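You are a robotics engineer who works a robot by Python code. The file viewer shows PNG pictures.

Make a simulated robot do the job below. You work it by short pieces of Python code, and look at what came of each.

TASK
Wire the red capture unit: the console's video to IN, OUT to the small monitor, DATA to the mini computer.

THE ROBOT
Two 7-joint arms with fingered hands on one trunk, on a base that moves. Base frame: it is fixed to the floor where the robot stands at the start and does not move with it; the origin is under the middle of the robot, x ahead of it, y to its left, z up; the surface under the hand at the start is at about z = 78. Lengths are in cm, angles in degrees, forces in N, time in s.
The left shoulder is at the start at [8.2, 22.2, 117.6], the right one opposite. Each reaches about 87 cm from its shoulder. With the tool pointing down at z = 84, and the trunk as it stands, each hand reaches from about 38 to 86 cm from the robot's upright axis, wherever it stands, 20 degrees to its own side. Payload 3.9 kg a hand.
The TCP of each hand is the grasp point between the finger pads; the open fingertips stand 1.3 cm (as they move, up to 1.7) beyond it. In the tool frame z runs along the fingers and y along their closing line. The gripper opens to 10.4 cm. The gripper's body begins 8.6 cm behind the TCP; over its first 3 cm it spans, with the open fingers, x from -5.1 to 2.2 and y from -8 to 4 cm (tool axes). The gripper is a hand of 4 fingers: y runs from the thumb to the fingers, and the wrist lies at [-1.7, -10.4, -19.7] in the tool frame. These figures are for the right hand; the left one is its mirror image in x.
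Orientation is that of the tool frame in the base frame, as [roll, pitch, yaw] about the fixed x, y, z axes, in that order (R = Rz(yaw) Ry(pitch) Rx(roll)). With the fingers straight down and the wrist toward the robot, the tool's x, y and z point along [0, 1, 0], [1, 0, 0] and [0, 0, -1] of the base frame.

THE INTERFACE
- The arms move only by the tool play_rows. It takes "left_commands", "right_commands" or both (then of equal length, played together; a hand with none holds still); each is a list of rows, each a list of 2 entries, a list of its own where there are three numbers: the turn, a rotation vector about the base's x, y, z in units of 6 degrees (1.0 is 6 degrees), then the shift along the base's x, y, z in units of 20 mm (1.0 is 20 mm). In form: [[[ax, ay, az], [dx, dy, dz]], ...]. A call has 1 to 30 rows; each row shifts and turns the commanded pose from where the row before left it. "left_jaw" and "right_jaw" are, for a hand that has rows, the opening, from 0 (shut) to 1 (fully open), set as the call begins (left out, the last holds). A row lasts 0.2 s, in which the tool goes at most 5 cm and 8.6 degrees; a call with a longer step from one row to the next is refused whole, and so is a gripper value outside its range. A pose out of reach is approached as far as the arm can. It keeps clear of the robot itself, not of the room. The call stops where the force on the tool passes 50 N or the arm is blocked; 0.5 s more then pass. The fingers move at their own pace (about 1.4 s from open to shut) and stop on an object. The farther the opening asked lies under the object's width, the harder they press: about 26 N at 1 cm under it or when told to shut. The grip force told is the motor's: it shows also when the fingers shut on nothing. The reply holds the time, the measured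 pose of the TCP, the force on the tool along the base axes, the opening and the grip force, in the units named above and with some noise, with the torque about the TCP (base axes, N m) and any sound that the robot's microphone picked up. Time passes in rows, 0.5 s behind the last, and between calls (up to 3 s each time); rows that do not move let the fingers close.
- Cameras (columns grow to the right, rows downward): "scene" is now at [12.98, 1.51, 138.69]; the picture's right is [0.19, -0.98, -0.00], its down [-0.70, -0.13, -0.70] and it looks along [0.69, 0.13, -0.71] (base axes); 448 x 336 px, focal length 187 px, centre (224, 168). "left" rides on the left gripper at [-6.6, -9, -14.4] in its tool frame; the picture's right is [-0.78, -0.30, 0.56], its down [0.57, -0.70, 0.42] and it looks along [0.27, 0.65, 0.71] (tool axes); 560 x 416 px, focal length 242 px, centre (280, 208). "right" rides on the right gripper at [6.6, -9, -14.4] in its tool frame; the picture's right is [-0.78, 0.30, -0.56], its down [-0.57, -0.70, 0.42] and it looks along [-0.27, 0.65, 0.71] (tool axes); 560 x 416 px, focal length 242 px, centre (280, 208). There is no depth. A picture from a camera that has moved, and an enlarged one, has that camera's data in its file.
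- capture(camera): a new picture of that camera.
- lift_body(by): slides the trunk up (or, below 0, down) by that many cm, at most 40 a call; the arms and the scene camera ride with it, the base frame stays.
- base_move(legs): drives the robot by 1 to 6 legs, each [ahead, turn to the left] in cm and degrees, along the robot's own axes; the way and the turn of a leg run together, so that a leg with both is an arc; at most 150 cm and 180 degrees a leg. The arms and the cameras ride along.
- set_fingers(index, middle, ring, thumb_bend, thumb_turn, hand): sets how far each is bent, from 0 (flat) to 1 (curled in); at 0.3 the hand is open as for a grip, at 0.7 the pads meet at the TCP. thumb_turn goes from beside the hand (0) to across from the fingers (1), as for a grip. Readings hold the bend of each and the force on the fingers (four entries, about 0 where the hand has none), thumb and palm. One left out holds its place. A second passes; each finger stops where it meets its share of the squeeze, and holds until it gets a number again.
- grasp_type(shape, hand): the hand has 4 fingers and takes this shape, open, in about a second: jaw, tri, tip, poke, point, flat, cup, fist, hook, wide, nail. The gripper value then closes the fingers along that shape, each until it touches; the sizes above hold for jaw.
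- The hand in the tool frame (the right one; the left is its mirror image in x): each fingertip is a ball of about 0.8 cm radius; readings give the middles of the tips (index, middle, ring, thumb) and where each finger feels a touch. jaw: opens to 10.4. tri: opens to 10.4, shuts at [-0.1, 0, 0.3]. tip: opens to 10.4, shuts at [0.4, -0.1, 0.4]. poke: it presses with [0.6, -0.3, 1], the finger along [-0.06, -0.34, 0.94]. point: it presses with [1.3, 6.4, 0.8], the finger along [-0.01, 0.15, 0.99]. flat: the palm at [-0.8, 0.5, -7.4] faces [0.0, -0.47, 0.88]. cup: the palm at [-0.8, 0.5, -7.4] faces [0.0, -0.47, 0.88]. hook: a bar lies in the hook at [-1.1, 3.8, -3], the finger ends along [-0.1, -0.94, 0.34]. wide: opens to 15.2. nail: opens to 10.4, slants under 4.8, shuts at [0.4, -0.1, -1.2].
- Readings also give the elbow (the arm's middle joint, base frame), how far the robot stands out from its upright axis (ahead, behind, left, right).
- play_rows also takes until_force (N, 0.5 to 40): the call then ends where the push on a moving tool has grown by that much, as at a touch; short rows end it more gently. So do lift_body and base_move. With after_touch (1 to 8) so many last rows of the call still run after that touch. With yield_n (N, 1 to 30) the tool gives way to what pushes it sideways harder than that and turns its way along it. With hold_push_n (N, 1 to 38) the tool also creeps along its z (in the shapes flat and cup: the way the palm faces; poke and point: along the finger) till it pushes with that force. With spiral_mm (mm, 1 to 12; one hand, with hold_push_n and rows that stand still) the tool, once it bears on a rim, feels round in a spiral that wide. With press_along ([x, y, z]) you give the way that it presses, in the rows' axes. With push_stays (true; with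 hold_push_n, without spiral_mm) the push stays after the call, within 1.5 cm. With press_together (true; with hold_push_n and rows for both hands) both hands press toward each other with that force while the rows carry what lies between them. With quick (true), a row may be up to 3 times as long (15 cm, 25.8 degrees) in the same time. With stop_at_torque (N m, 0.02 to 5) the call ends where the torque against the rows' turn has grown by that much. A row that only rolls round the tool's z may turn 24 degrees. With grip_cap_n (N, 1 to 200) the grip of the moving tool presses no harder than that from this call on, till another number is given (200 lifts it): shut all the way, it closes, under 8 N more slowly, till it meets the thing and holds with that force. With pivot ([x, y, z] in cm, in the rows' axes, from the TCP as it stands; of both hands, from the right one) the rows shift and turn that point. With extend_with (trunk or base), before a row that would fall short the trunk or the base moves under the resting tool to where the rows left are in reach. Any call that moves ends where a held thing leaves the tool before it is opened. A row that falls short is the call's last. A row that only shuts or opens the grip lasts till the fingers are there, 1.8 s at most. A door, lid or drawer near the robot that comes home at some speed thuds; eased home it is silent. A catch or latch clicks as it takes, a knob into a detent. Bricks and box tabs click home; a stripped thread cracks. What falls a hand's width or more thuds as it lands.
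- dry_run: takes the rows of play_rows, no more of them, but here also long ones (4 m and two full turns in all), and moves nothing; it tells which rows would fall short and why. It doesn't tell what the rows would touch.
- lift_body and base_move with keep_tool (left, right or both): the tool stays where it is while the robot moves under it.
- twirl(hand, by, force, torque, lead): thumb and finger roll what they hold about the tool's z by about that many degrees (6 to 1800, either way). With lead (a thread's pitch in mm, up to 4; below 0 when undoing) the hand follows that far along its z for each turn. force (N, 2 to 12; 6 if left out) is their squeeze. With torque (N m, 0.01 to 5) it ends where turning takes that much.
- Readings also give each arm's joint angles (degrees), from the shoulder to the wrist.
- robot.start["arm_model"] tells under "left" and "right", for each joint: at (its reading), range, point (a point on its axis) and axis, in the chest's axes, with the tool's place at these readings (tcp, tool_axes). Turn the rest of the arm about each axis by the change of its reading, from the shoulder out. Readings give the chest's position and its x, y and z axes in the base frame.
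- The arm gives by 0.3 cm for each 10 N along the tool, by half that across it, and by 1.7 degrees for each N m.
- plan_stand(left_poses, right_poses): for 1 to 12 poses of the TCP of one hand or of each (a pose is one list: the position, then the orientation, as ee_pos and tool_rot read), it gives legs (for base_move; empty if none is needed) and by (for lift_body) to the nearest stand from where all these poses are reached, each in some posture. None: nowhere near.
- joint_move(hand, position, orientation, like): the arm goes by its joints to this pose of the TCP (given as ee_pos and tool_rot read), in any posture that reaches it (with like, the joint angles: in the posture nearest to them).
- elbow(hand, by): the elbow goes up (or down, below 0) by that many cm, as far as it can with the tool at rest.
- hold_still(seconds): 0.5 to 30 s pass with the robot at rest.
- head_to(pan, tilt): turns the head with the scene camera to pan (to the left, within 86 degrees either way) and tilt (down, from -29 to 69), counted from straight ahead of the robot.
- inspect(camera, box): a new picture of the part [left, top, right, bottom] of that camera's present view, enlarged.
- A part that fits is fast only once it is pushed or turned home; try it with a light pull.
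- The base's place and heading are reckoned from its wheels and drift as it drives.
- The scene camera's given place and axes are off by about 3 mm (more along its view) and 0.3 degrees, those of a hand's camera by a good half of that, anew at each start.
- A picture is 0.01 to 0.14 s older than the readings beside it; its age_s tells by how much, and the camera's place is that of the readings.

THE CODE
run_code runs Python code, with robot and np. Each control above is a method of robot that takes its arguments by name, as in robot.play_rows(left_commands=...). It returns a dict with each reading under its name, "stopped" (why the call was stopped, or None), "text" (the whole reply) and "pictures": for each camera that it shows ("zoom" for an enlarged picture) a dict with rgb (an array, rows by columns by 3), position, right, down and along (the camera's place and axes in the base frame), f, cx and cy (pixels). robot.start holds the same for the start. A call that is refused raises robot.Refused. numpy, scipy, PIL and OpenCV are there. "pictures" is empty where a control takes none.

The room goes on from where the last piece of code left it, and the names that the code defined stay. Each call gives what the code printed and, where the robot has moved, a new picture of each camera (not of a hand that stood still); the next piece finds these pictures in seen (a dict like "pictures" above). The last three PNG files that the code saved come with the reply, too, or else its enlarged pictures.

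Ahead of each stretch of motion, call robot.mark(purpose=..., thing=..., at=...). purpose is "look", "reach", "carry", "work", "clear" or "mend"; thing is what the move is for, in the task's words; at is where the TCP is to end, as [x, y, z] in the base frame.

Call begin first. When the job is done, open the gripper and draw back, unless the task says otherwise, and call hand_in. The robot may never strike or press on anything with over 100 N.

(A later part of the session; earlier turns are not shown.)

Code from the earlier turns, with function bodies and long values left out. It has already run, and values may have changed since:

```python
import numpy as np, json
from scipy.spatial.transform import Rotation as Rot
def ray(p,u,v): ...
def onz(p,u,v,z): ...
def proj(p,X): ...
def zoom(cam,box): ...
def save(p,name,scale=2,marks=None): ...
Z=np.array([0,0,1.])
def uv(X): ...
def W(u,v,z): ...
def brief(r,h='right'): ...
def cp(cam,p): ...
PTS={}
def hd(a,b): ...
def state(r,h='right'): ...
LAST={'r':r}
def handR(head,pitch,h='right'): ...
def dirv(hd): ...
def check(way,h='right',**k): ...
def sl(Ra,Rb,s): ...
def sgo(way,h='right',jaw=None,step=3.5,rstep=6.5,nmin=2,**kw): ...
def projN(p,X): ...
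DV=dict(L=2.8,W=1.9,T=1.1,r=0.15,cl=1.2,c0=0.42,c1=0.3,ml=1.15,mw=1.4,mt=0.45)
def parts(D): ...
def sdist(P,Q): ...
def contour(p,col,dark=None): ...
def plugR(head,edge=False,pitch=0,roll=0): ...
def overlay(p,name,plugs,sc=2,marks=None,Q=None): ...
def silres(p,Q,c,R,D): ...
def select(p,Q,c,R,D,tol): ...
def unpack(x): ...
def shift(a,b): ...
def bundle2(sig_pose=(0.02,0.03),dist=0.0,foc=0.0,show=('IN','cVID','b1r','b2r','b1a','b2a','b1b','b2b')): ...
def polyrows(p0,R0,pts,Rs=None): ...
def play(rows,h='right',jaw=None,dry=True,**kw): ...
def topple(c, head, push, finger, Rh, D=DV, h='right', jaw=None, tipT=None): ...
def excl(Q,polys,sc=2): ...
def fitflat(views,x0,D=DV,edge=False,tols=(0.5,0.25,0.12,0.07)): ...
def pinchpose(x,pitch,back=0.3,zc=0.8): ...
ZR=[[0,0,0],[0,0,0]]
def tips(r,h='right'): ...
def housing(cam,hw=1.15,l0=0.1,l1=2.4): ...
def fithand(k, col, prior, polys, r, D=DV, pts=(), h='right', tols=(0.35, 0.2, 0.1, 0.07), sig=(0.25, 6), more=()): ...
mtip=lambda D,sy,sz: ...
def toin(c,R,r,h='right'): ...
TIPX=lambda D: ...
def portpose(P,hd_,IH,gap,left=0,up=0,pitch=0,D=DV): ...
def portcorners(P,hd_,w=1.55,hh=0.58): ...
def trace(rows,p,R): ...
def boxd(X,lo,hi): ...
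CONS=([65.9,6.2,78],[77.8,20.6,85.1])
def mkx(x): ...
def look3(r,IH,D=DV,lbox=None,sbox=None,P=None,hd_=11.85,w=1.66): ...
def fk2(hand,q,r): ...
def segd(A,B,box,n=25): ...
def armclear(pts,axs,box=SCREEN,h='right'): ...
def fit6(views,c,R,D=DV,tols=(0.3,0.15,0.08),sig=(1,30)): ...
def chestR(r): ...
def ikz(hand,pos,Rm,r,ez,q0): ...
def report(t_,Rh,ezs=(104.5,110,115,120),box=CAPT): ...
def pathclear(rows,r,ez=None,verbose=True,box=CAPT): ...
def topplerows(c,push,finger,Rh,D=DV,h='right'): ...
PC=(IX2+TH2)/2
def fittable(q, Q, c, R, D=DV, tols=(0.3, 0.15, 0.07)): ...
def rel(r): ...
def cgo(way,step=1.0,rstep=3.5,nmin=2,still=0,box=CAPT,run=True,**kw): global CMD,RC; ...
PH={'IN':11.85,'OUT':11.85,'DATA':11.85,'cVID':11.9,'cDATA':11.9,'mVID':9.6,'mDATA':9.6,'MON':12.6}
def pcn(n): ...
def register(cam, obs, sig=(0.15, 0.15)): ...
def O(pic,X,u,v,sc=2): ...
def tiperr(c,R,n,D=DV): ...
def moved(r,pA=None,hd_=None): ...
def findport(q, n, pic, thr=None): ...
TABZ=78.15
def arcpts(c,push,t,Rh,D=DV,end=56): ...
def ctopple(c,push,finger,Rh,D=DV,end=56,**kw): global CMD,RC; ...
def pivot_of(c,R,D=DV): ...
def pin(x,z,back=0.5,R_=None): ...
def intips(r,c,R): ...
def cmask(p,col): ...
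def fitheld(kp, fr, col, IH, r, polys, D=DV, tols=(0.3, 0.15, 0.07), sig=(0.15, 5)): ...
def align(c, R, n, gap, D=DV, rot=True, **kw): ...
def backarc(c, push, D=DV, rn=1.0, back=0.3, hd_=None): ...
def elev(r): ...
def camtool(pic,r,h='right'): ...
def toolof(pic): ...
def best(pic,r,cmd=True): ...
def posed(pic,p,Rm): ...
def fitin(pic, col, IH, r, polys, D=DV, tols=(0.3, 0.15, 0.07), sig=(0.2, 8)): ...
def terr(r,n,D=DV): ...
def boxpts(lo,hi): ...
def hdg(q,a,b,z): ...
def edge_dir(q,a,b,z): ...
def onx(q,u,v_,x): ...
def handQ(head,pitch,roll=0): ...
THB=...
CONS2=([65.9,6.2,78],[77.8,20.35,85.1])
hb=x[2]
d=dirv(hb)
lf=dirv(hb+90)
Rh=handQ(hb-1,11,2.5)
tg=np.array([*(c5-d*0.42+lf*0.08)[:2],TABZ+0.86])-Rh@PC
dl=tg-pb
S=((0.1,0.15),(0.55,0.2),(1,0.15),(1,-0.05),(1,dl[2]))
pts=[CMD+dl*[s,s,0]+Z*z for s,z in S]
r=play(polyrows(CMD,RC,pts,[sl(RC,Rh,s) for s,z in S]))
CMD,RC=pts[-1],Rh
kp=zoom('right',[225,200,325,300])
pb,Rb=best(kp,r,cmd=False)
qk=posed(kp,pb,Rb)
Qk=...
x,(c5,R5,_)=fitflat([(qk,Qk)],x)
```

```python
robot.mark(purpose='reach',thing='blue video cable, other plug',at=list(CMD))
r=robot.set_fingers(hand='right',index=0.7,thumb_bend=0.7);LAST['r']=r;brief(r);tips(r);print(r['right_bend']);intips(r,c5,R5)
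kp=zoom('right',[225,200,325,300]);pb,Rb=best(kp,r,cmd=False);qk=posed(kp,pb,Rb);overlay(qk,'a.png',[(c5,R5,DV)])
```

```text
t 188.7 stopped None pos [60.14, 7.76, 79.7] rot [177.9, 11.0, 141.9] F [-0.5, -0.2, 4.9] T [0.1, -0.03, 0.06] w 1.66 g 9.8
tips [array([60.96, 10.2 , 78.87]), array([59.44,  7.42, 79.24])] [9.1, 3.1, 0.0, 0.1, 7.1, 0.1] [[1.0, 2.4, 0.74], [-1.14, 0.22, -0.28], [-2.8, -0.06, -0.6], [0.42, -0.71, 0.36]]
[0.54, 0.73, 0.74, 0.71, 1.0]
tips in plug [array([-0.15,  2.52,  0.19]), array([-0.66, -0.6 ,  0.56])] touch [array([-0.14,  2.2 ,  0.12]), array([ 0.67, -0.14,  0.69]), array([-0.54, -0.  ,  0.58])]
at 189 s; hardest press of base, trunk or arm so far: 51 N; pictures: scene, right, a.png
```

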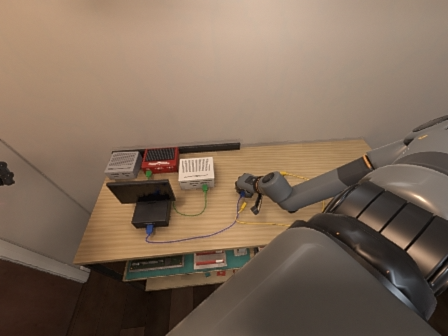

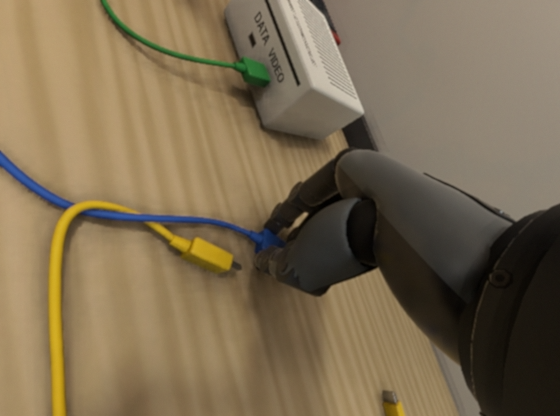

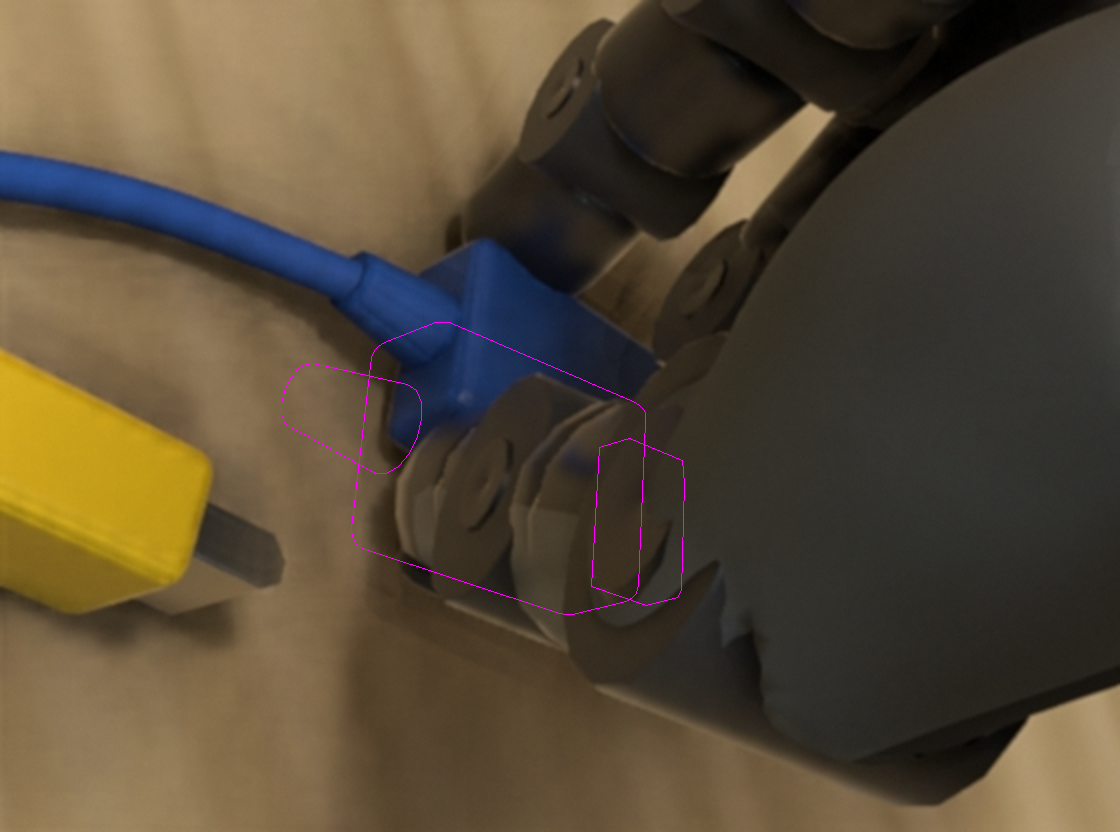

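```python
FP7=[[(455,225),(470,150),(680,150),(680,260),(585,300),(545,290),(495,235)],[(395,470),(430,425),(480,415),(530,368),(620,395),(660,360),(700,330),(1120,330),(1120,832),(380,832)]]
IH,Q,q0=fitin(kp,'blue',toin(c5+lf*0.95,plugR(hb-9),r),r,FP7,sig=(0.3,10));overlay(q0,'a.png',[(*IH,DV)],Q=Q)
cw,Rw=pb+Rb@IH[0],Rb@IH[1];print(cw,Rot.from_matrix(Rw).as_euler('ZYX',degrees=True)*[1,-1,1]);print(IH)
for gap in (1.5,-0.45):
    t_,Rh=portpose(PTS['OUT'],PH['OUT'],IH,gap);print('thumb %.2f'%min(boxd(t_+Rh@(h+[0.1,0.5,0]),*CONS2) for h in THB),end=' ');report(t_,Rh)
```

```text
dx [ -0.16  -0.25  -0.24  17.03 -21.68  15.  ] sd [0.03 0.05 0.08 1.85 1.89 1.66] tips [array([-0.93,  1.47,  0.67]), array([ 0.04, -1.47, -0.05])] touch [array([-0.82,  1.22,  0.48]), array([ 1.01, -0.46, -0.04]), array([-0.1 , -0.92,  0.16])]
[60.58  8.38 78.91] [-45.25  20.89 -14.06]
(array([0.23, 0.69, 0.76]), array([[-0.98, -0.16,  0.13],
       [-0.11,  0.94,  0.32],
       [-0.18,  0.3 , -0.94]]))
thumb 0.00 cam 14.1 knuckle 0.0 | ez 105(e0.0): [15.5 23.  18.6] ez 110(e0.0): [20.3 22.7 18.7] ez 115(e0.0): [19.8 21.1 18.9] ez 120(e0.0): [17.9 19.2 18.2] 
thumb 0.00 cam 15.5 knuckle 0.0 | ez 109(e0.0): [18.9 23.9 20.5] ez 109(e0.0): [18.1 23.9 20.6] ez 110(e0.1): [17.9 23.9 20.6] ez 112(e0.3): [17.3 23.5 21. ]
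at 189 s; hardest press of base, trunk or arm so far: 51 N; pictures: a.png
```

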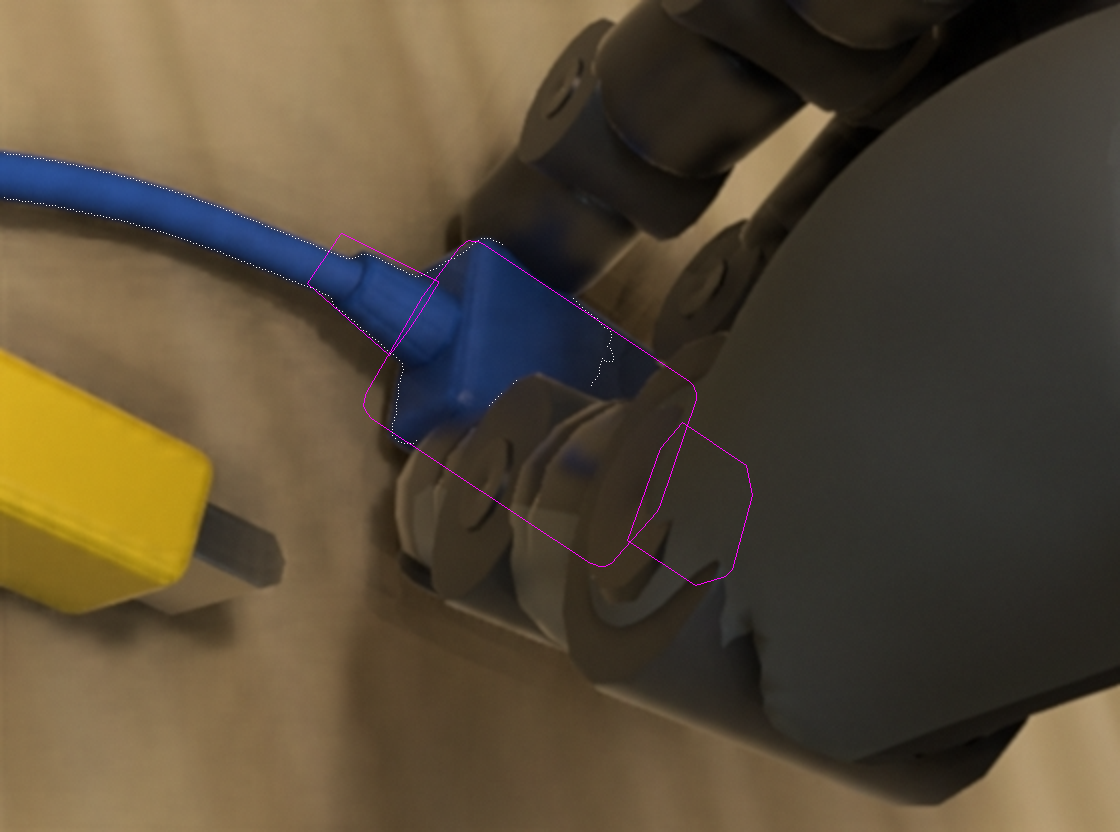

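```python
Qk=excl(contour(kp,'blue'),FP7+[[(570,300),(660,350),(660,400),(570,400)],[(0,100),(325,230),(325,330),(0,260)]])
Qk=np.r_[Qk,np.linspace([585,303],[655,360],15)/2]
x,(c5,R5,_)=fitflat([(qk,Qk)],[*(c5+lf*0.9)[:2],hb-11],tols=(0.3,0.15,0.07))
c6,R6=fit6([(qk,Qk)],c5,R5,tols=(0.1,0.07),sig=(0.1,4));intips(r,c6,R6)
overlay(qk,'a.png',[(c6,R6,DV)],Q=Qk);IH=(Rb.T@(c6-pb),Rb.T@R6);print(IH)
for gap in (1.5,-0.45):
    t_,Rh=portpose(PTS['OUT'],PH['OUT'],IH,gap);print('thumb %.2f'%min(boxd(t_+Rh@(h+[0.1,0.5,0]),*CONS2) for h in THB),end=' ');report(t_,Rh)
```

```text
fit [ 60.88   8.39 -29.56] sd 0.031 123
dx [ 0.01  0.02 -0.01 -8.75  3.46 -0.75] sd [0.06 0.02 0.07 1.55 0.97 0.78] c [60.89  8.41 78.67] hpr [-30.21   1.36  -9.31] lowest 77.98879517127143
tips in plug [array([-0.83,  1.52,  0.47]), array([-0.74, -1.66,  0.32])] touch [array([-0.76,  1.22,  0.35]), array([ 0.48, -0.99,  0.53]), array([-0.74, -1.06,  0.44])]
(array([0.05, 0.9 , 1.05]), array([[-0.98,  0.16, -0.14],
       [ 0.13,  0.97,  0.19],
       [ 0.17,  0.17, -0.97]]))
thumb 0.00 cam 6.5 knuckle 1.6 | ez 105(e0.0): [5.8 4.8 7.4] ez 110(e0.0): [6.2 5.4 7.5] ez 115(e0.0): [7.5 7.2 8.1] ez 117(e0.0): [11.2 12.6  9.9] 
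thumb 0.00 cam 7.3 knuckle 0.9 | ez 105(e0.0): [6.9 6.1 8.7] ez 110(e0.0): [7.  6.1 8.8] ez 115(e0.0): [7.5 6.6 9. ] ez 118(e0.0): [10.5 10.8 10.3]
at 189 s; hardest press of base, trunk or arm so far: 51 N; pictures: a.png
```

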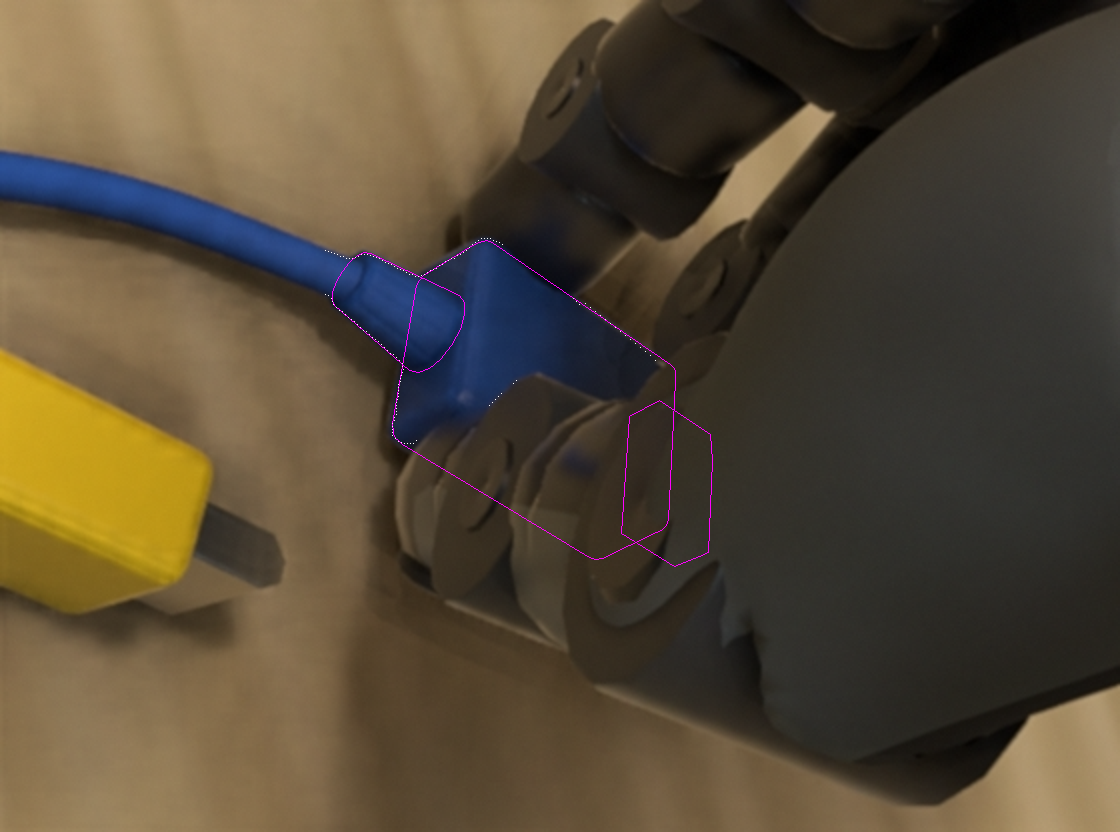

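```python
r=play([[[0,0,0],[0,0,-0.08]],[[0,0,0],[0,0,-0.08]],ZR,ZR],jaw=0,grip_cap_n=14);CMD=CMD-Z*0.32;tips(r);print(r['right_shape'],r['right_bend'])
kp=zoom('right',[225,200,325,300]);pb,Rb=best(kp,r,cmd=False);qk=posed(kp,pb,Rb);overlay(qk,'a.png',[(c5,R5,DV)])
```

```text
t 190.0 stopped None pos [60.22, 8.14, 79.58] rot [177.2, 11.0, 141.8] F [0.9, 1.1, 11.1] T [0.25, -0.07, -0.05] w 0.37 g 13.9
tips [array([60.76,  9.92, 78.93]), array([59.6 ,  7.27, 79.3 ])] [28.2, 0.0, 0.0, 0.0, 17.5, 0.1] [[0.79, 1.71, 0.59], [-1.18, -0.43, -5.1], [-3.01, -0.68, -5.89], [0.0, -1.08, 0.23]]
tip [0.6, 0.96, 0.98, 0.69, 1.0]
at 190 s; hardest press of base, trunk or arm so far: 51 N; pictures: scene, right, a.png
```

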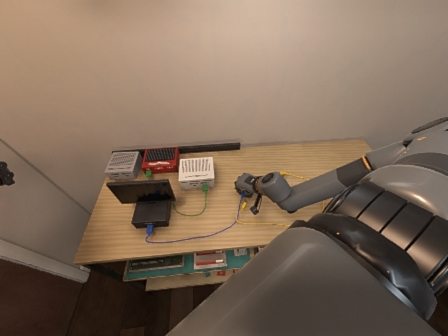

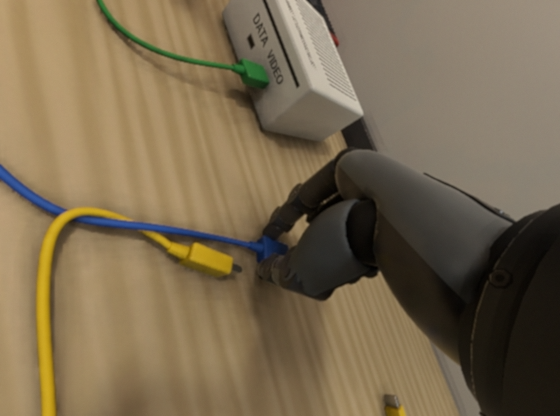

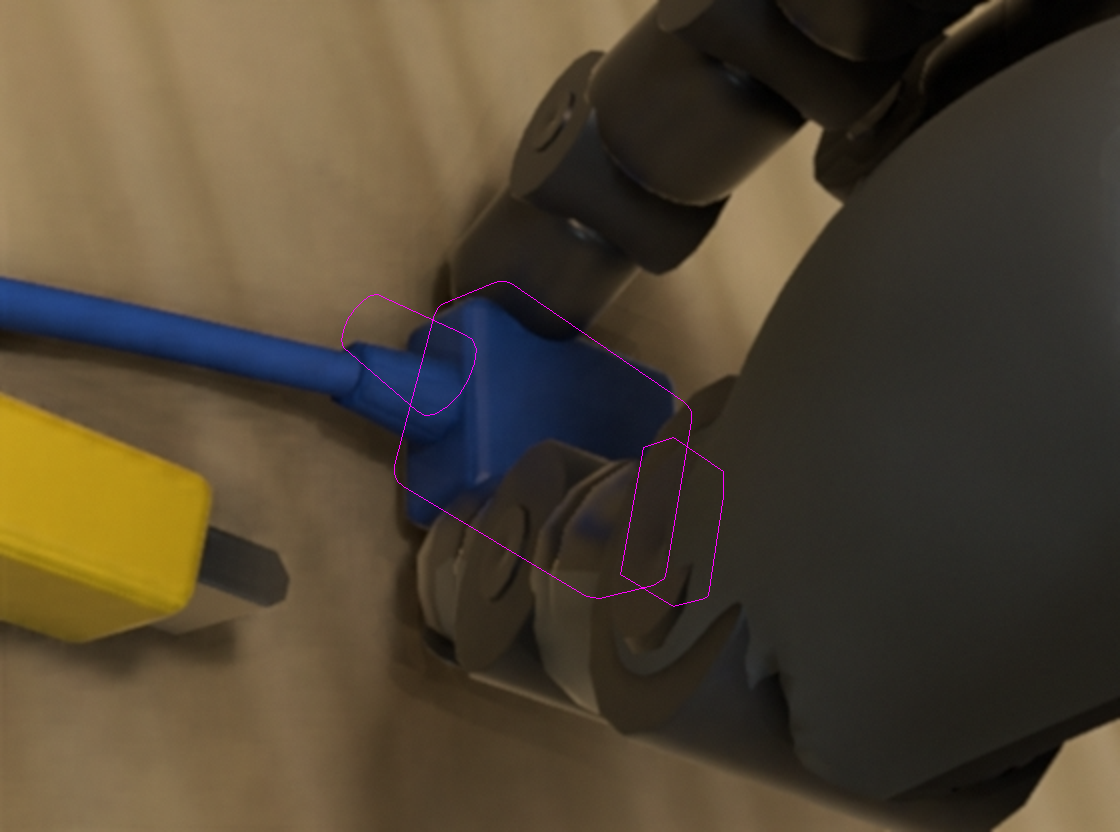

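```python
FP8=[[(445,290),(470,150),(680,150),(680,260),(590,340),(530,335),(490,295)],[(415,540),(450,495),(495,480),(545,432),(630,455),(665,425),(700,380),(1120,330),(1120,832),(380,832)],[(0,200),(325,330),(325,420),(0,380)]]
kb=dict(qk);kb['rgb']=np.clip(np.asarray(kp['rgb'])*1.5,0,255).astype(np.uint8)
Qk=excl(contour(kb,'blue'),FP8)
c6,R6=fit6([(qk,Qk)],c5-lf*0.3-d*0.05,plugR(-20,roll=-10),tols=(0.2,0.1,0.07),sig=(0.12,6));intips(r,c6,R6)
overlay(kb,'a.png',[(c6,R6,DV)],Q=Qk);IH=(Rb.T@(c6-pb),Rb.T@R6);print(IH)
```

```text
dx [ 0.11  0.22 -0.01  0.29  0.57  1.26] sd [0.09 0.02 0.09 1.41 0.75 0.44] c [60.84  8.34 78.67] hpr [-18.74  -0.63  -9.91] lowest 77.99750430340238
tips in plug [array([-0.59,  1.4 ,  0.5 ]), array([-0.83, -1.5 ,  0.37])] touch [array([-0.69,  1.38,  0.17]), array([-0.71, -1.03,  0.29])]
(array([-0.17,  0.49,  1.03]), array([[-0.92,  0.36, -0.14],
       [ 0.32,  0.92,  0.21],
       [ 0.21,  0.15, -0.97]]))
at 190 s; hardest press of base, trunk or arm so far: 51 N; pictures: a.png
```

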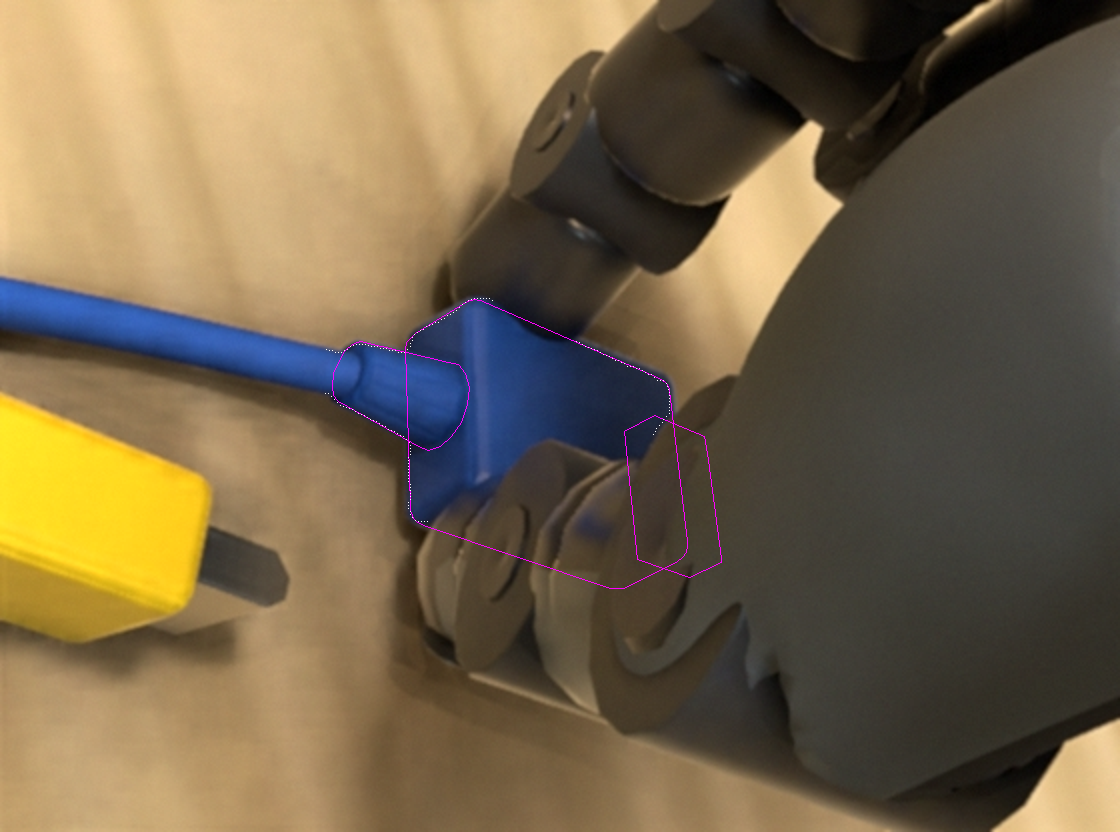

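```python
Rn=Rot.from_rotvec(np.radians(5)*IH[1][:,0]).as_matrix()@IH[1];IH=(np.array([-0.25,0.2,0.95]),Rn)
tO,RO=portpose(PTS['OUT'],PH['OUT'],IH,1.0,0,5.6);report(tO,RO);print(uv(tO),uv(CMD))
way=[(CMD+Z*2.6,RC),(W(62,2,86),sl(RC,RO,0.45)),(W(67.5,15,87.8),sl(RC,RO,0.9)),(tO,RO)]
o=cgo(way,step=2.6,rstep=6,box=CONS,run=False);print(o.round(1))
robot.mark(purpose='carry',thing='blue video cable, other plug',at=list(tO-Z*5.6))
r=cgo(way,step=2.6,rstep=6,box=CONS);tips(r);print(r['right_elbow'])
kp=zoom('right',[225,200,325,300]);pb,Rb=best(kp,r);qk=posed(kp,pb,Rb);overlay(qk,'a.png',[(pb+Rb@IH[0],Rb@IH[1],DV)],marks=np.r_[pcn('OUT'),pcn('DATA')])
zs=zoom('scene',[135,140,315,275]);save(zs,'s.png',2)
```

```text
cam 2.2 knuckle 6.8 | ez 105(e0.0): [4.9 4.3 6. ] ez 110(e0.0): [5.  4.5 6. ] ez 115(e0.0): [5.6 5.5 6.3] ez 120(e0.0): [7.  7.7 6.9] 
[72.01 24.84 87.29] [60.34 -6.05 79.11]
min cam,knuckle,forearm,disc,wrist [2.16 4.35 7.62 8.69 7.14] 17
[[60.3 -6.1 80.1 26.3 10.4 33.4 37.  26.5]
 [60.3 -6.  81.8 26.3 10.4 32.9 36.1 27. ]
 [60.5 -5.1 83.3 26.3  9.4 32.2 35.  27.2]
 [61.  -2.7 84.5 25.   7.3 30.3 33.1 26. ]
 [61.6  0.  85.5 23.1  5.2 28.2 30.9 24.3]
 [62.1  2.5 86.1 21.5  4.3 26.4 29.  22.7]
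 [62.8  4.7 86.6 19.8  4.4 24.6 27.1 21.2]
 [63.7  6.9 87.  18.   4.7 22.7 25.1 19.6]
 [64.7  9.1 87.4 16.2  4.9 20.8 23.1 18.1]
 [65.8 11.4 87.6 14.3  4.9 18.9 21.  16.6]
 [66.9 13.6 87.8 12.5  5.1 17.1 19.  15.1]
 [67.9 15.8 87.8 10.6  5.1 15.2 17.  13.5]
 [68.8 18.  87.8  8.4  5.1 13.2 14.9 11.7]
 [69.9 20.2 87.7  6.3  5.  11.3 12.9 10. ]
 [70.9 22.4 87.6  4.3  5.2  9.4 10.9  8.5]
 [71.7 24.1 87.4  2.8  5.8  8.2  9.4  7.5]
 [72.  24.8 87.3  2.2  6.1  7.6  8.7  7.1]]
min cam,knuckle,forearm,disc,wrist [2.16 4.35 7.62 8.69 7.14] 17
t 193.9 stopped None pos [64.68, 40.59, 87.31] rot [172.3, 10.1, 171.4] F [0.5, 0.3, 0.5] T [-0.01, -0.01, -0.03] w 0.31 g 13.5
tips [array([64.28, 42.66, 86.75]), array([64.26, 39.57, 86.87])] [17.1, 0.0, 0.1, 0.0, 17.2, 0.1] [[0.79, 1.91, 0.69], [-1.05, -0.17, -5.85], [-2.97, -0.46, -6.42], [0.34, -1.11, 0.24]]
[56.33, -5.22, 115.53]
at 194 s; hardest press of base, trunk or arm so far: 51 N; pictures: scene, right, a.png, s.png
```

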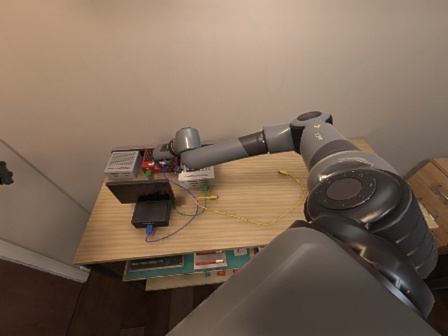

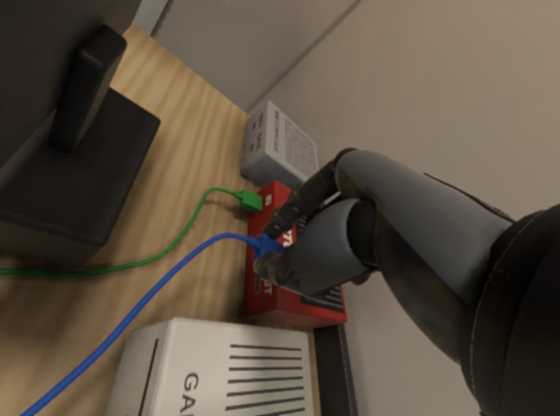

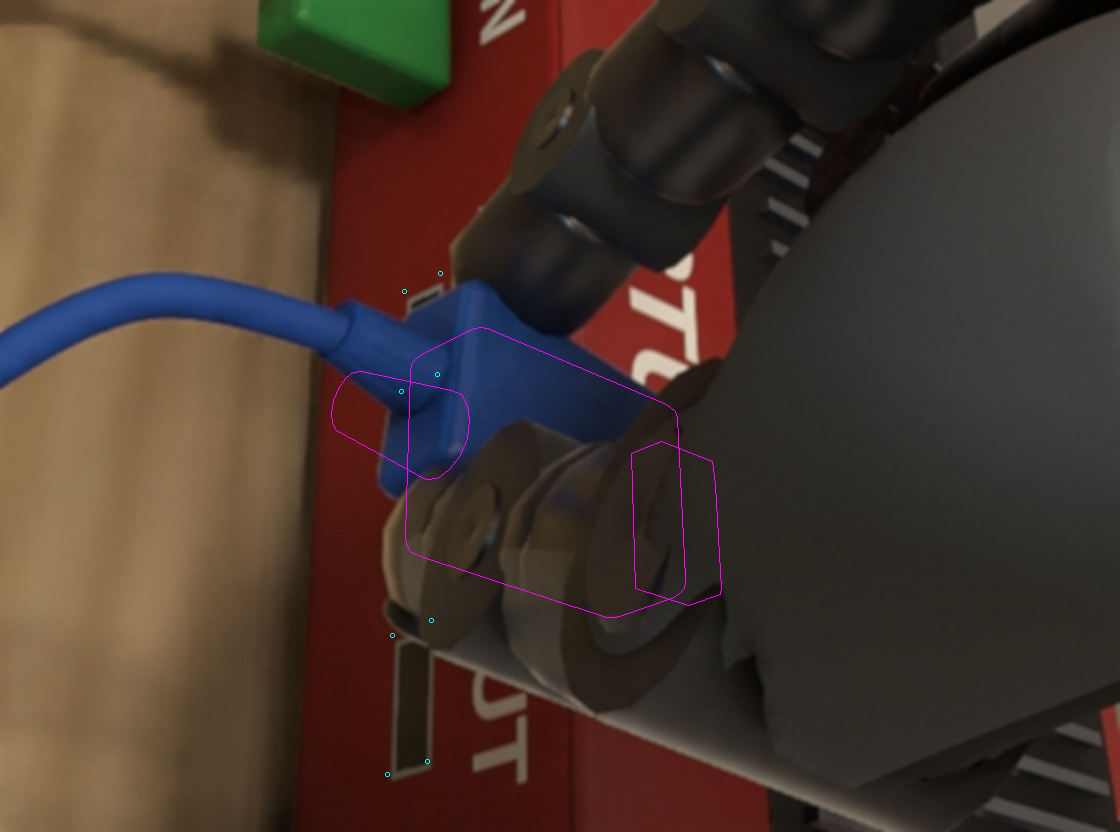

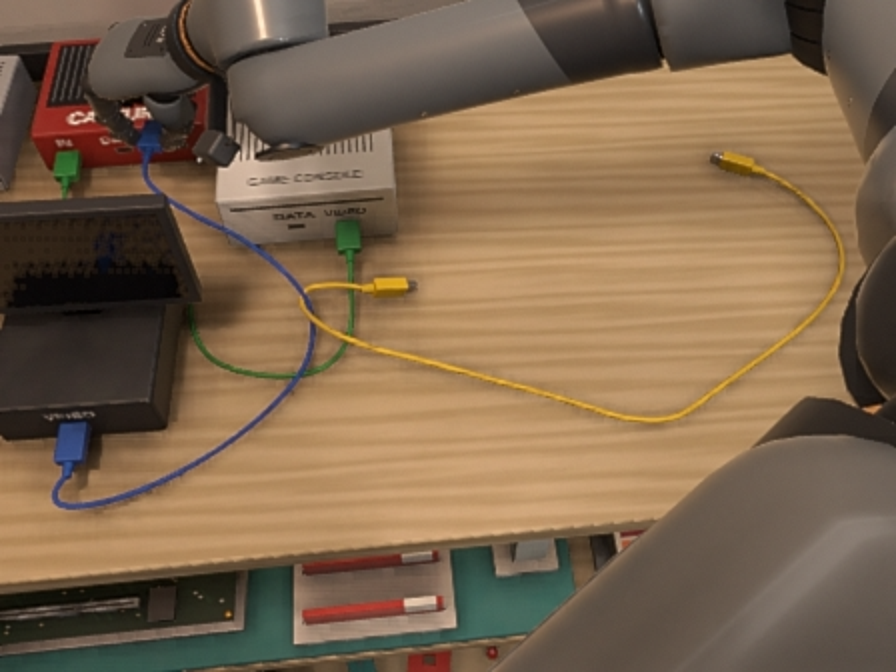

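```python
FP9=[[(445,270),(470,150),(680,150),(680,260),(575,338),(525,325),(485,280)],[(380,520),(420,475),(470,460),(520,415),(590,440),(640,410),(700,360),(1120,330),(1120,832),(380,832)],[(0,200),(325,280),(325,380),(0,420)]]
kb=dict(kp);kb['rgb']=np.clip(np.asarray(kp['rgb'])*1.4,0,255).astype(np.uint8)
R0=np.array([[-0.98,0.16,-0.14],[0.13,0.97,0.19],[0.17,0.17,-0.97]]);R0=Rot.from_matrix(R0).as_matrix()
IH,Q,q0=fitin(kb,'blue',(np.array([0.0,0.6,1.05]),R0),r,FP9,tols=(0.2,0.1,0.07),sig=(0.2,5));overlay(q0,'a.png',[(*IH,DV)],Q=Q);print(IH)
cw,Rw=pb+Rb@IH[0],Rb@IH[1];print(Rot.from_matrix(Rw).as_euler('ZYX',degrees=True)*[1,-1,1]);tiperr(cw,Rw,'OUT')
zs=zoom('scene',[148,143,192,176]);qs=cp('scene',zs);qs['rgb']=np.clip(np.asarray(zs['rgb'])*1.6,0,255);overlay(qs,'s.png',[(cw,Rw,DV)],marks=[pb+Rb@h for h in THB])
kl=zoom('left',[370,70,470,145]);ql=cp('left',kl);overlay(ql,'l.png',[(cw,Rw,DV)],marks=[pb+Rb@h for h in THB])
```

```text
dx [-0.02 -0.13  0.03 -0.04  1.89 -2.02] sd [0.03 0.05 0.08 1.25 1.32 0.61] tips [array([-0.62,  1.49,  0.53]), array([-0.77, -1.59,  0.44])] touch [array([-0.5 ,  0.95,  0.53]), array([-0.75, -0.95,  0.39])]
(array([-0.02,  0.47,  1.08]), array([[-0.97,  0.2 , -0.17],
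       [ 0.17,  0.97,  0.2 ],
       [ 0.2 ,  0.16, -0.97]]))
[ 2.39 -0.27 -3.78]
tip ahead,left,up [-1.08  0.05  5.53]
at 194 s; hardest press of base, trunk or arm so far: 51 N; pictures: a.png, s.png, l.png
```

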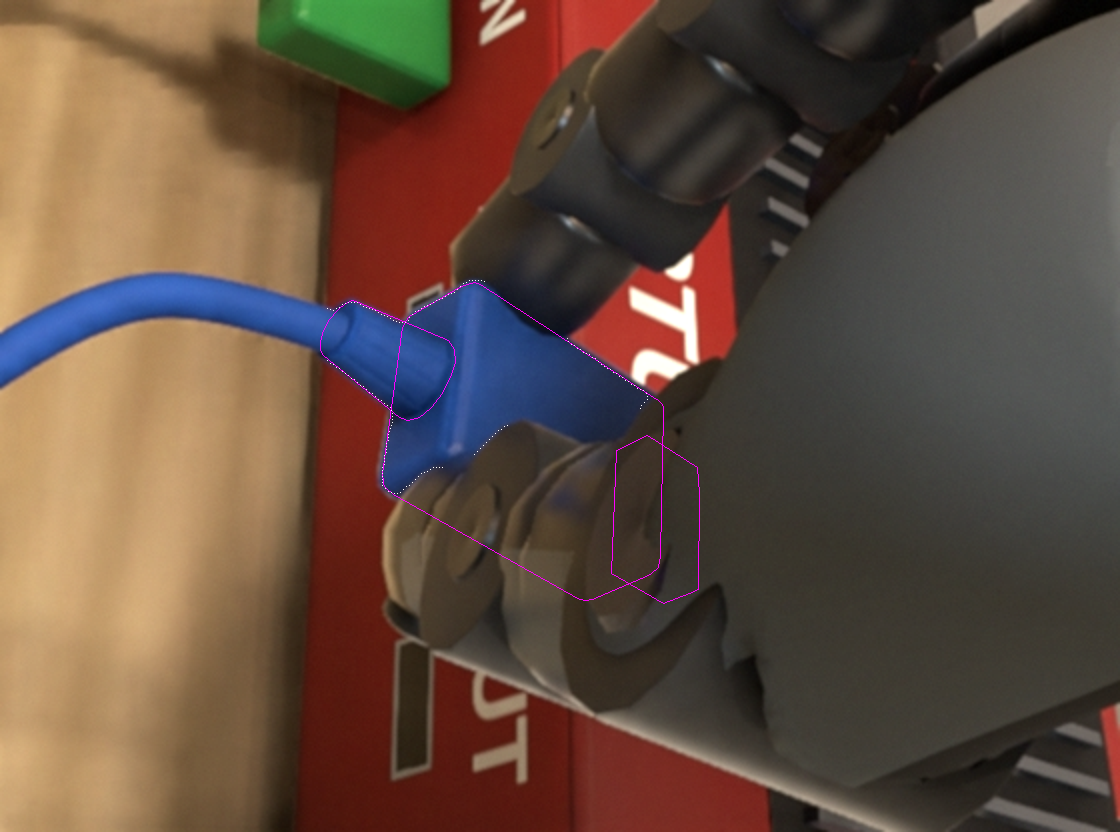

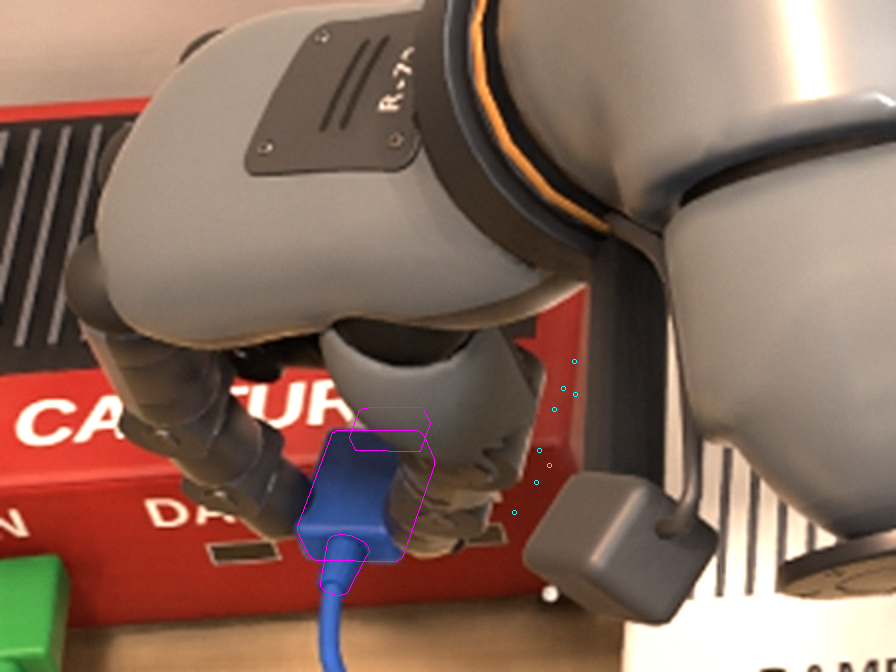

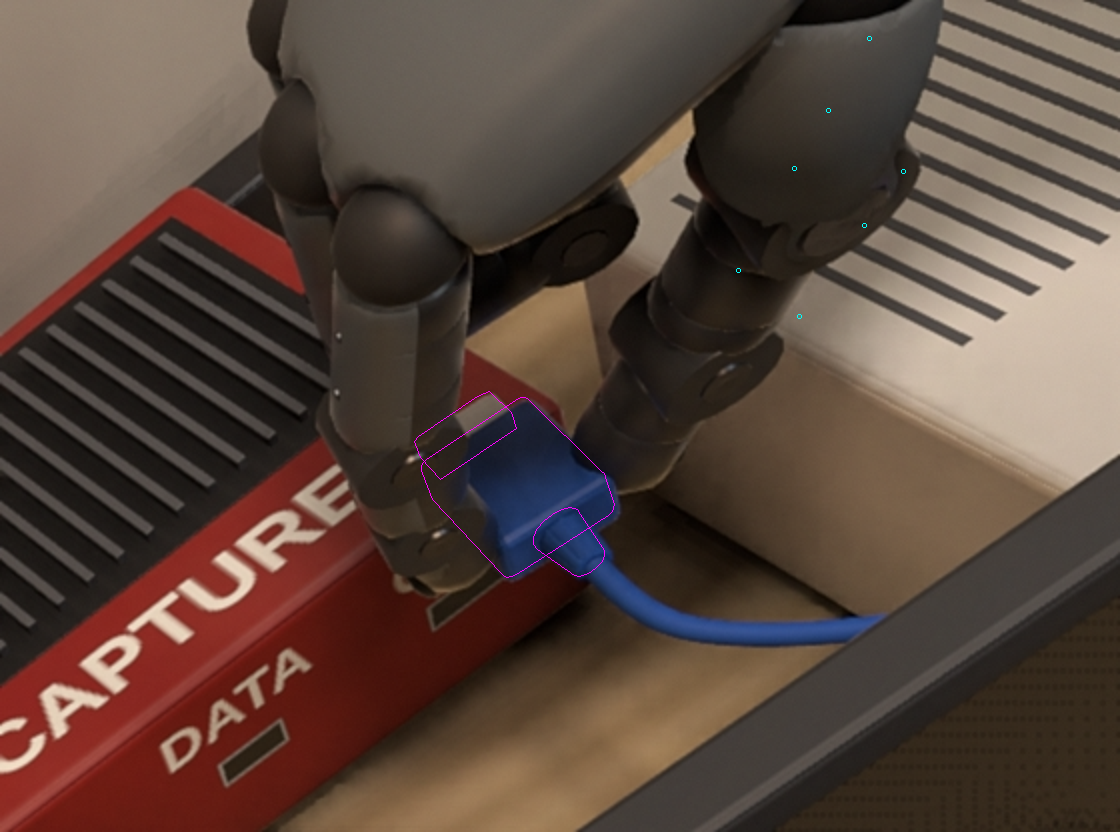

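```python
THB2=THB+[0.2,0.65,0]
def portpose2(n,IH,gap,left=0,up=0,roll=0,yaw=0,D=DV):
    Rp=plugR(PH[n]+yaw,roll=roll);tip=PTS[n]-dirv(PH[n])*gap+dirv(PH[n]+90)*left+Z*up
    c=tip-Rp[:,0]*TIPX(D);Rh=Rp@IH[1].T;return c-Rh@IH[0],Rh
for ro in (0,-2):
  for gap in (0.8,-0.45,-0.95):
    t_,Rh=portpose2('OUT',IH,gap,roll=ro);print(ro,gap,'thumb %.2f'%min(boxd(t_+Rh@h,*CONS2) for h in THB2),end=' ');report(t_,Rh,ezs=(110,115))
# the port seen by both hand cameras, in this standstill
obs=findport(qk,'OUT',kp);obl=findport(ql,'DATA',kl)
for q,o,n in ((qk,obs,'OUT'),(ql,obl,'DATA')):
    uvp=np.mean([x[2:] for x in o],0);print(n,onz(q,*uvp,80.84)-PTS[n])
```

```text
0 0.8 thumb 0.00 cam 5.6 knuckle 1.7 | ez 110(e0.0): [5.8 5.1 7. ] ez 115(e0.0): [8.  8.2 8. ] 
0 -0.45 thumb 0.00 cam 6.2 knuckle 1.1 | ez 110(e0.0): [6.1 5.3 7.7] ez 115(e0.0): [7.8 7.5 8.4] 
0 -0.95 thumb 0.00 cam 6.4 knuckle 0.9 | ez 110(e0.0): [6.3 5.5 8. ] ez 115(e0.0): [7.8 7.3 8.6] 
-2 0.8 thumb 0.01 cam 5.2 knuckle 1.8 | ez 110(e0.0): [5.3 4.5 6.5] ez 115(e0.0): [7.  7.  7.3] 
-2 -0.45 thumb 0.00 cam 5.8 knuckle 1.2 | ez 110(e0.0): [5.7 4.8 7.3] ez 115(e0.0): [7.  6.5 7.8] 
-2 -0.95 thumb 0.00 cam 6.1 knuckle 0.9 | ez 110(e0.0): [5.9 5.1 7.6] ez 115(e0.0): [7.1 6.4 8.1] 
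OUT score 51 shift [1.65 3.45]
DATA score 77 shift [ 0.95 -0.25]
OUT [ 0.07 -0.07  0.  ]
DATA [ 0.   -0.04 -0.01]
at 194 s; hardest press of base, trunk or arm so far: 51 N; pictures: none, as the robot has not moved
```

```python
def tri2(*obs):
    A=np.zeros((3,3));b=np.zeros(3)
    for q,u,v_ in obs:
        dd=ray(q,u/2,v_/2);dd=dd[-1] if isinstance(dd,tuple) else dd;dd=dd/np.linalg.norm(dd);P=np.eye(3)-np.outer(dd,dd);A+=P;b+=P@np.array(q['position'])
    X=np.linalg.solve(A,b);return X,[np.round(proj(q,X)*2-[u,v_]) for q,u,v_ in obs]
tl_=lambda X:Rb.T@(X-pb)
IP,e=tri2((qk,478,528),(ql,722,382));print('IP',tl_(IP),e)
MC,e=tri2((qk,642,572),(ql,832,238));print('MCP',tl_(MC),e)
q0=posed(kp,np.zeros(3),np.eye(3))
for nm,C,ps in (('IP',tl_(IP),((440,648),(525,420),(422,600))),('MCP',tl_(MC),((592,712),(563,640),(690,660),(715,358)))):
    print(nm,[np.round(onx(q0,a/2,b/2,C[0]),2) for a,b in ps])
# right-hand outline of the thumb in the scene picture, cut at the near and the far side of the thumb
def ontool_x(q,u,v_,x):
    dd=ray(q,u/2,v_/2);dd=dd[-1] if isinstance(dd,tuple) else dd;o=tl_(np.array(q['position']));dd=Rb.T@dd;return o+dd*(x-o[0])/dd[0]
for a in ((488,535),(500,497),(524,472),(535,420),(545,372)): print(a,[np.round(ontool_x(qs,*a,x),2) for x in (1.2,-0.6)])
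kz=zoom('left',[420,72,465,120]);qz=cp('left',kz);qz['rgb']=np.clip(np.asarray(kz['rgb'])*2.2,0,255);save(qz,'l.png',2)
zz=zoom('scene',[162,155,180,173]);qzz=cp('scene',zz);qzz['rgb']=np.clip(np.asarray(zz['rgb'])*1.8,0,255);save(qzz,'s.png',2,marks=[IP,MC])
```

```text
IP [ 1.28 -2.07 -1.57] [array([-5., -0.]), array([-1., -2.])]
MCP [ 1.35 -3.25 -4.28] [array([-19.,  -2.]), array([-4., -7.])]
IP [array([ 1.28, -3.15, -1.83]), array([ 1.28, -1.14, -1.74]), array([ 1.28, -2.58, -1.16])]
MCP [array([ 1.35, -4.25, -4.48]), array([ 1.35, -3.62, -3.81]), array([ 1.35, -4.13, -5.39]), array([ 1.35, -1.72, -4.56])]
(488, 535) [array([ 1.2 , -3.03, -1.38]), array([-0.6 , -1.59,  2.69])]
(500, 497) [array([ 1.2 , -3.58, -3.24]), array([-0.6 , -2.18,  0.71])]
(524, 472) [array([ 1.2 , -4.29, -4.61]), array([-0.6 , -2.93, -0.74])]
(535, 420) [array([ 1.2 , -4.87, -6.89]), array([-0.6 , -3.54, -3.15])]
(545, 372) [array([ 1.2 , -5.37, -8.87]), array([-0.6 , -4.08, -5.26])]
at 194 s; hardest press of base, trunk or arm so far: 51 N; pictures: l.png, s.png
```

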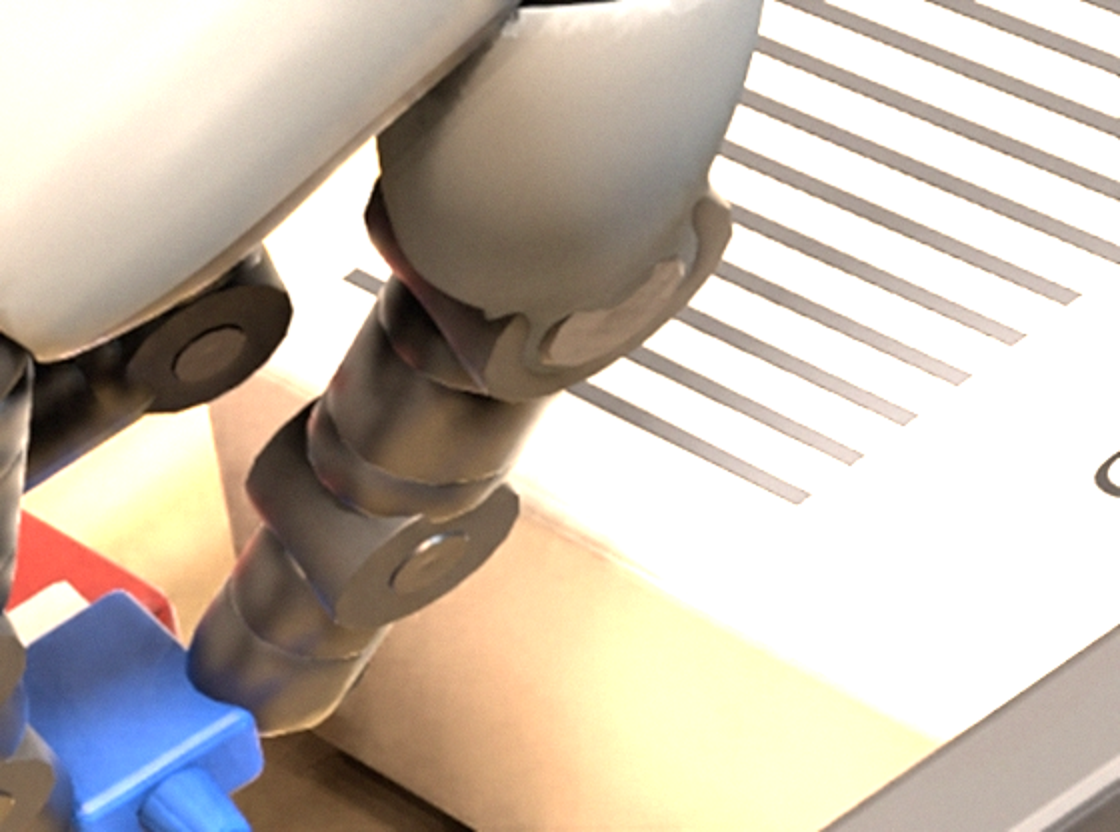

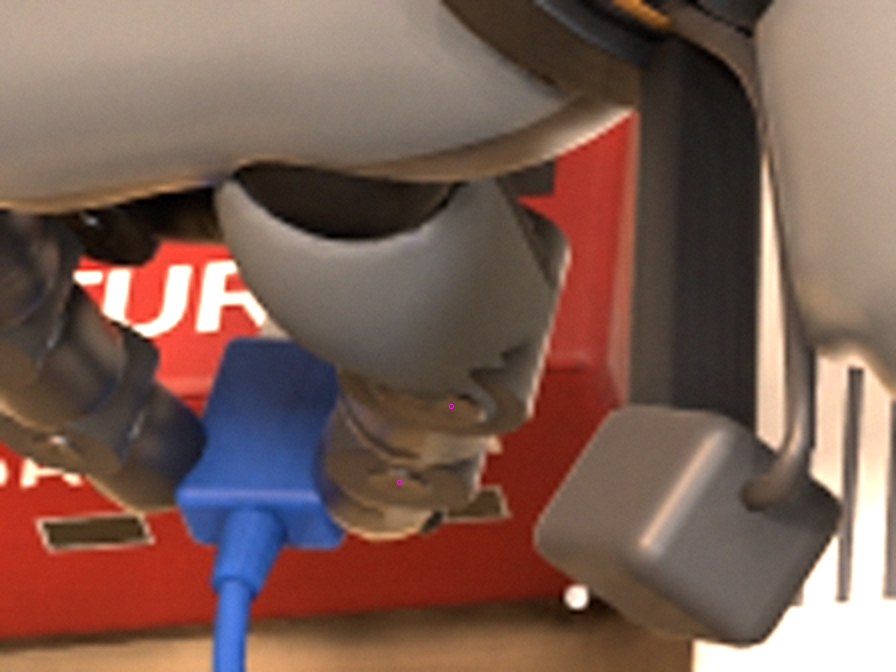

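```python
kc=zoom('right',[150,290,330,400]);qc=posed(kc,pb,Rb)
kl2=zoom('left',[415,80,505,150]);ql2=cp('left',kl2)
dO,lO=dirv(11.85),dirv(101.85)
E=[PTS['OUT']+dO*a+lO*b+Z*h for a in (-8,-5,-2,1) for b,h in ((-4.7,4.26),(-4.7,-2.7))]
save(qc,'a.png',2,marks=E);save(ql2,'l.png',2,marks=E)
def thumbgap(t_,Rh,A=np.array([1.4,-3.12,-4.4]),B=np.array([-1.0,-2.55,-4.35]),rad=1.27,side=-4.7,top=4.26,rc=0.3):
    g=[]
    for s in np.linspace(0,1,5):
        X=t_+Rh@(A+(B-A)*s)-PTS['OUT'];y,z=X@lO-(side-rc),X[2]-(top-rc);g.append(np.hypot(y,max(z,0))-rad-rc)
    return min(g)
for ro in (0,-3,-5,-7):
    print(ro,[round(thumbgap(*portpose2('OUT',IH,-0.45,roll=ro,yaw=yw)),2) for yw in (0,-2,-4)])
```

```text
0 [np.float64(-0.56), np.float64(-0.39), np.float64(-0.2)]
-3 [np.float64(-0.26), np.float64(-0.09), np.float64(0.09)]
-5 [np.float64(-0.06), np.float64(0.11), np.float64(0.28)]
-7 [np.float64(0.15), np.float64(0.31), np.float64(0.49)]
at 194 s; hardest press of base, trunk or arm so far: 51 N; pictures: a.png, l.png
```

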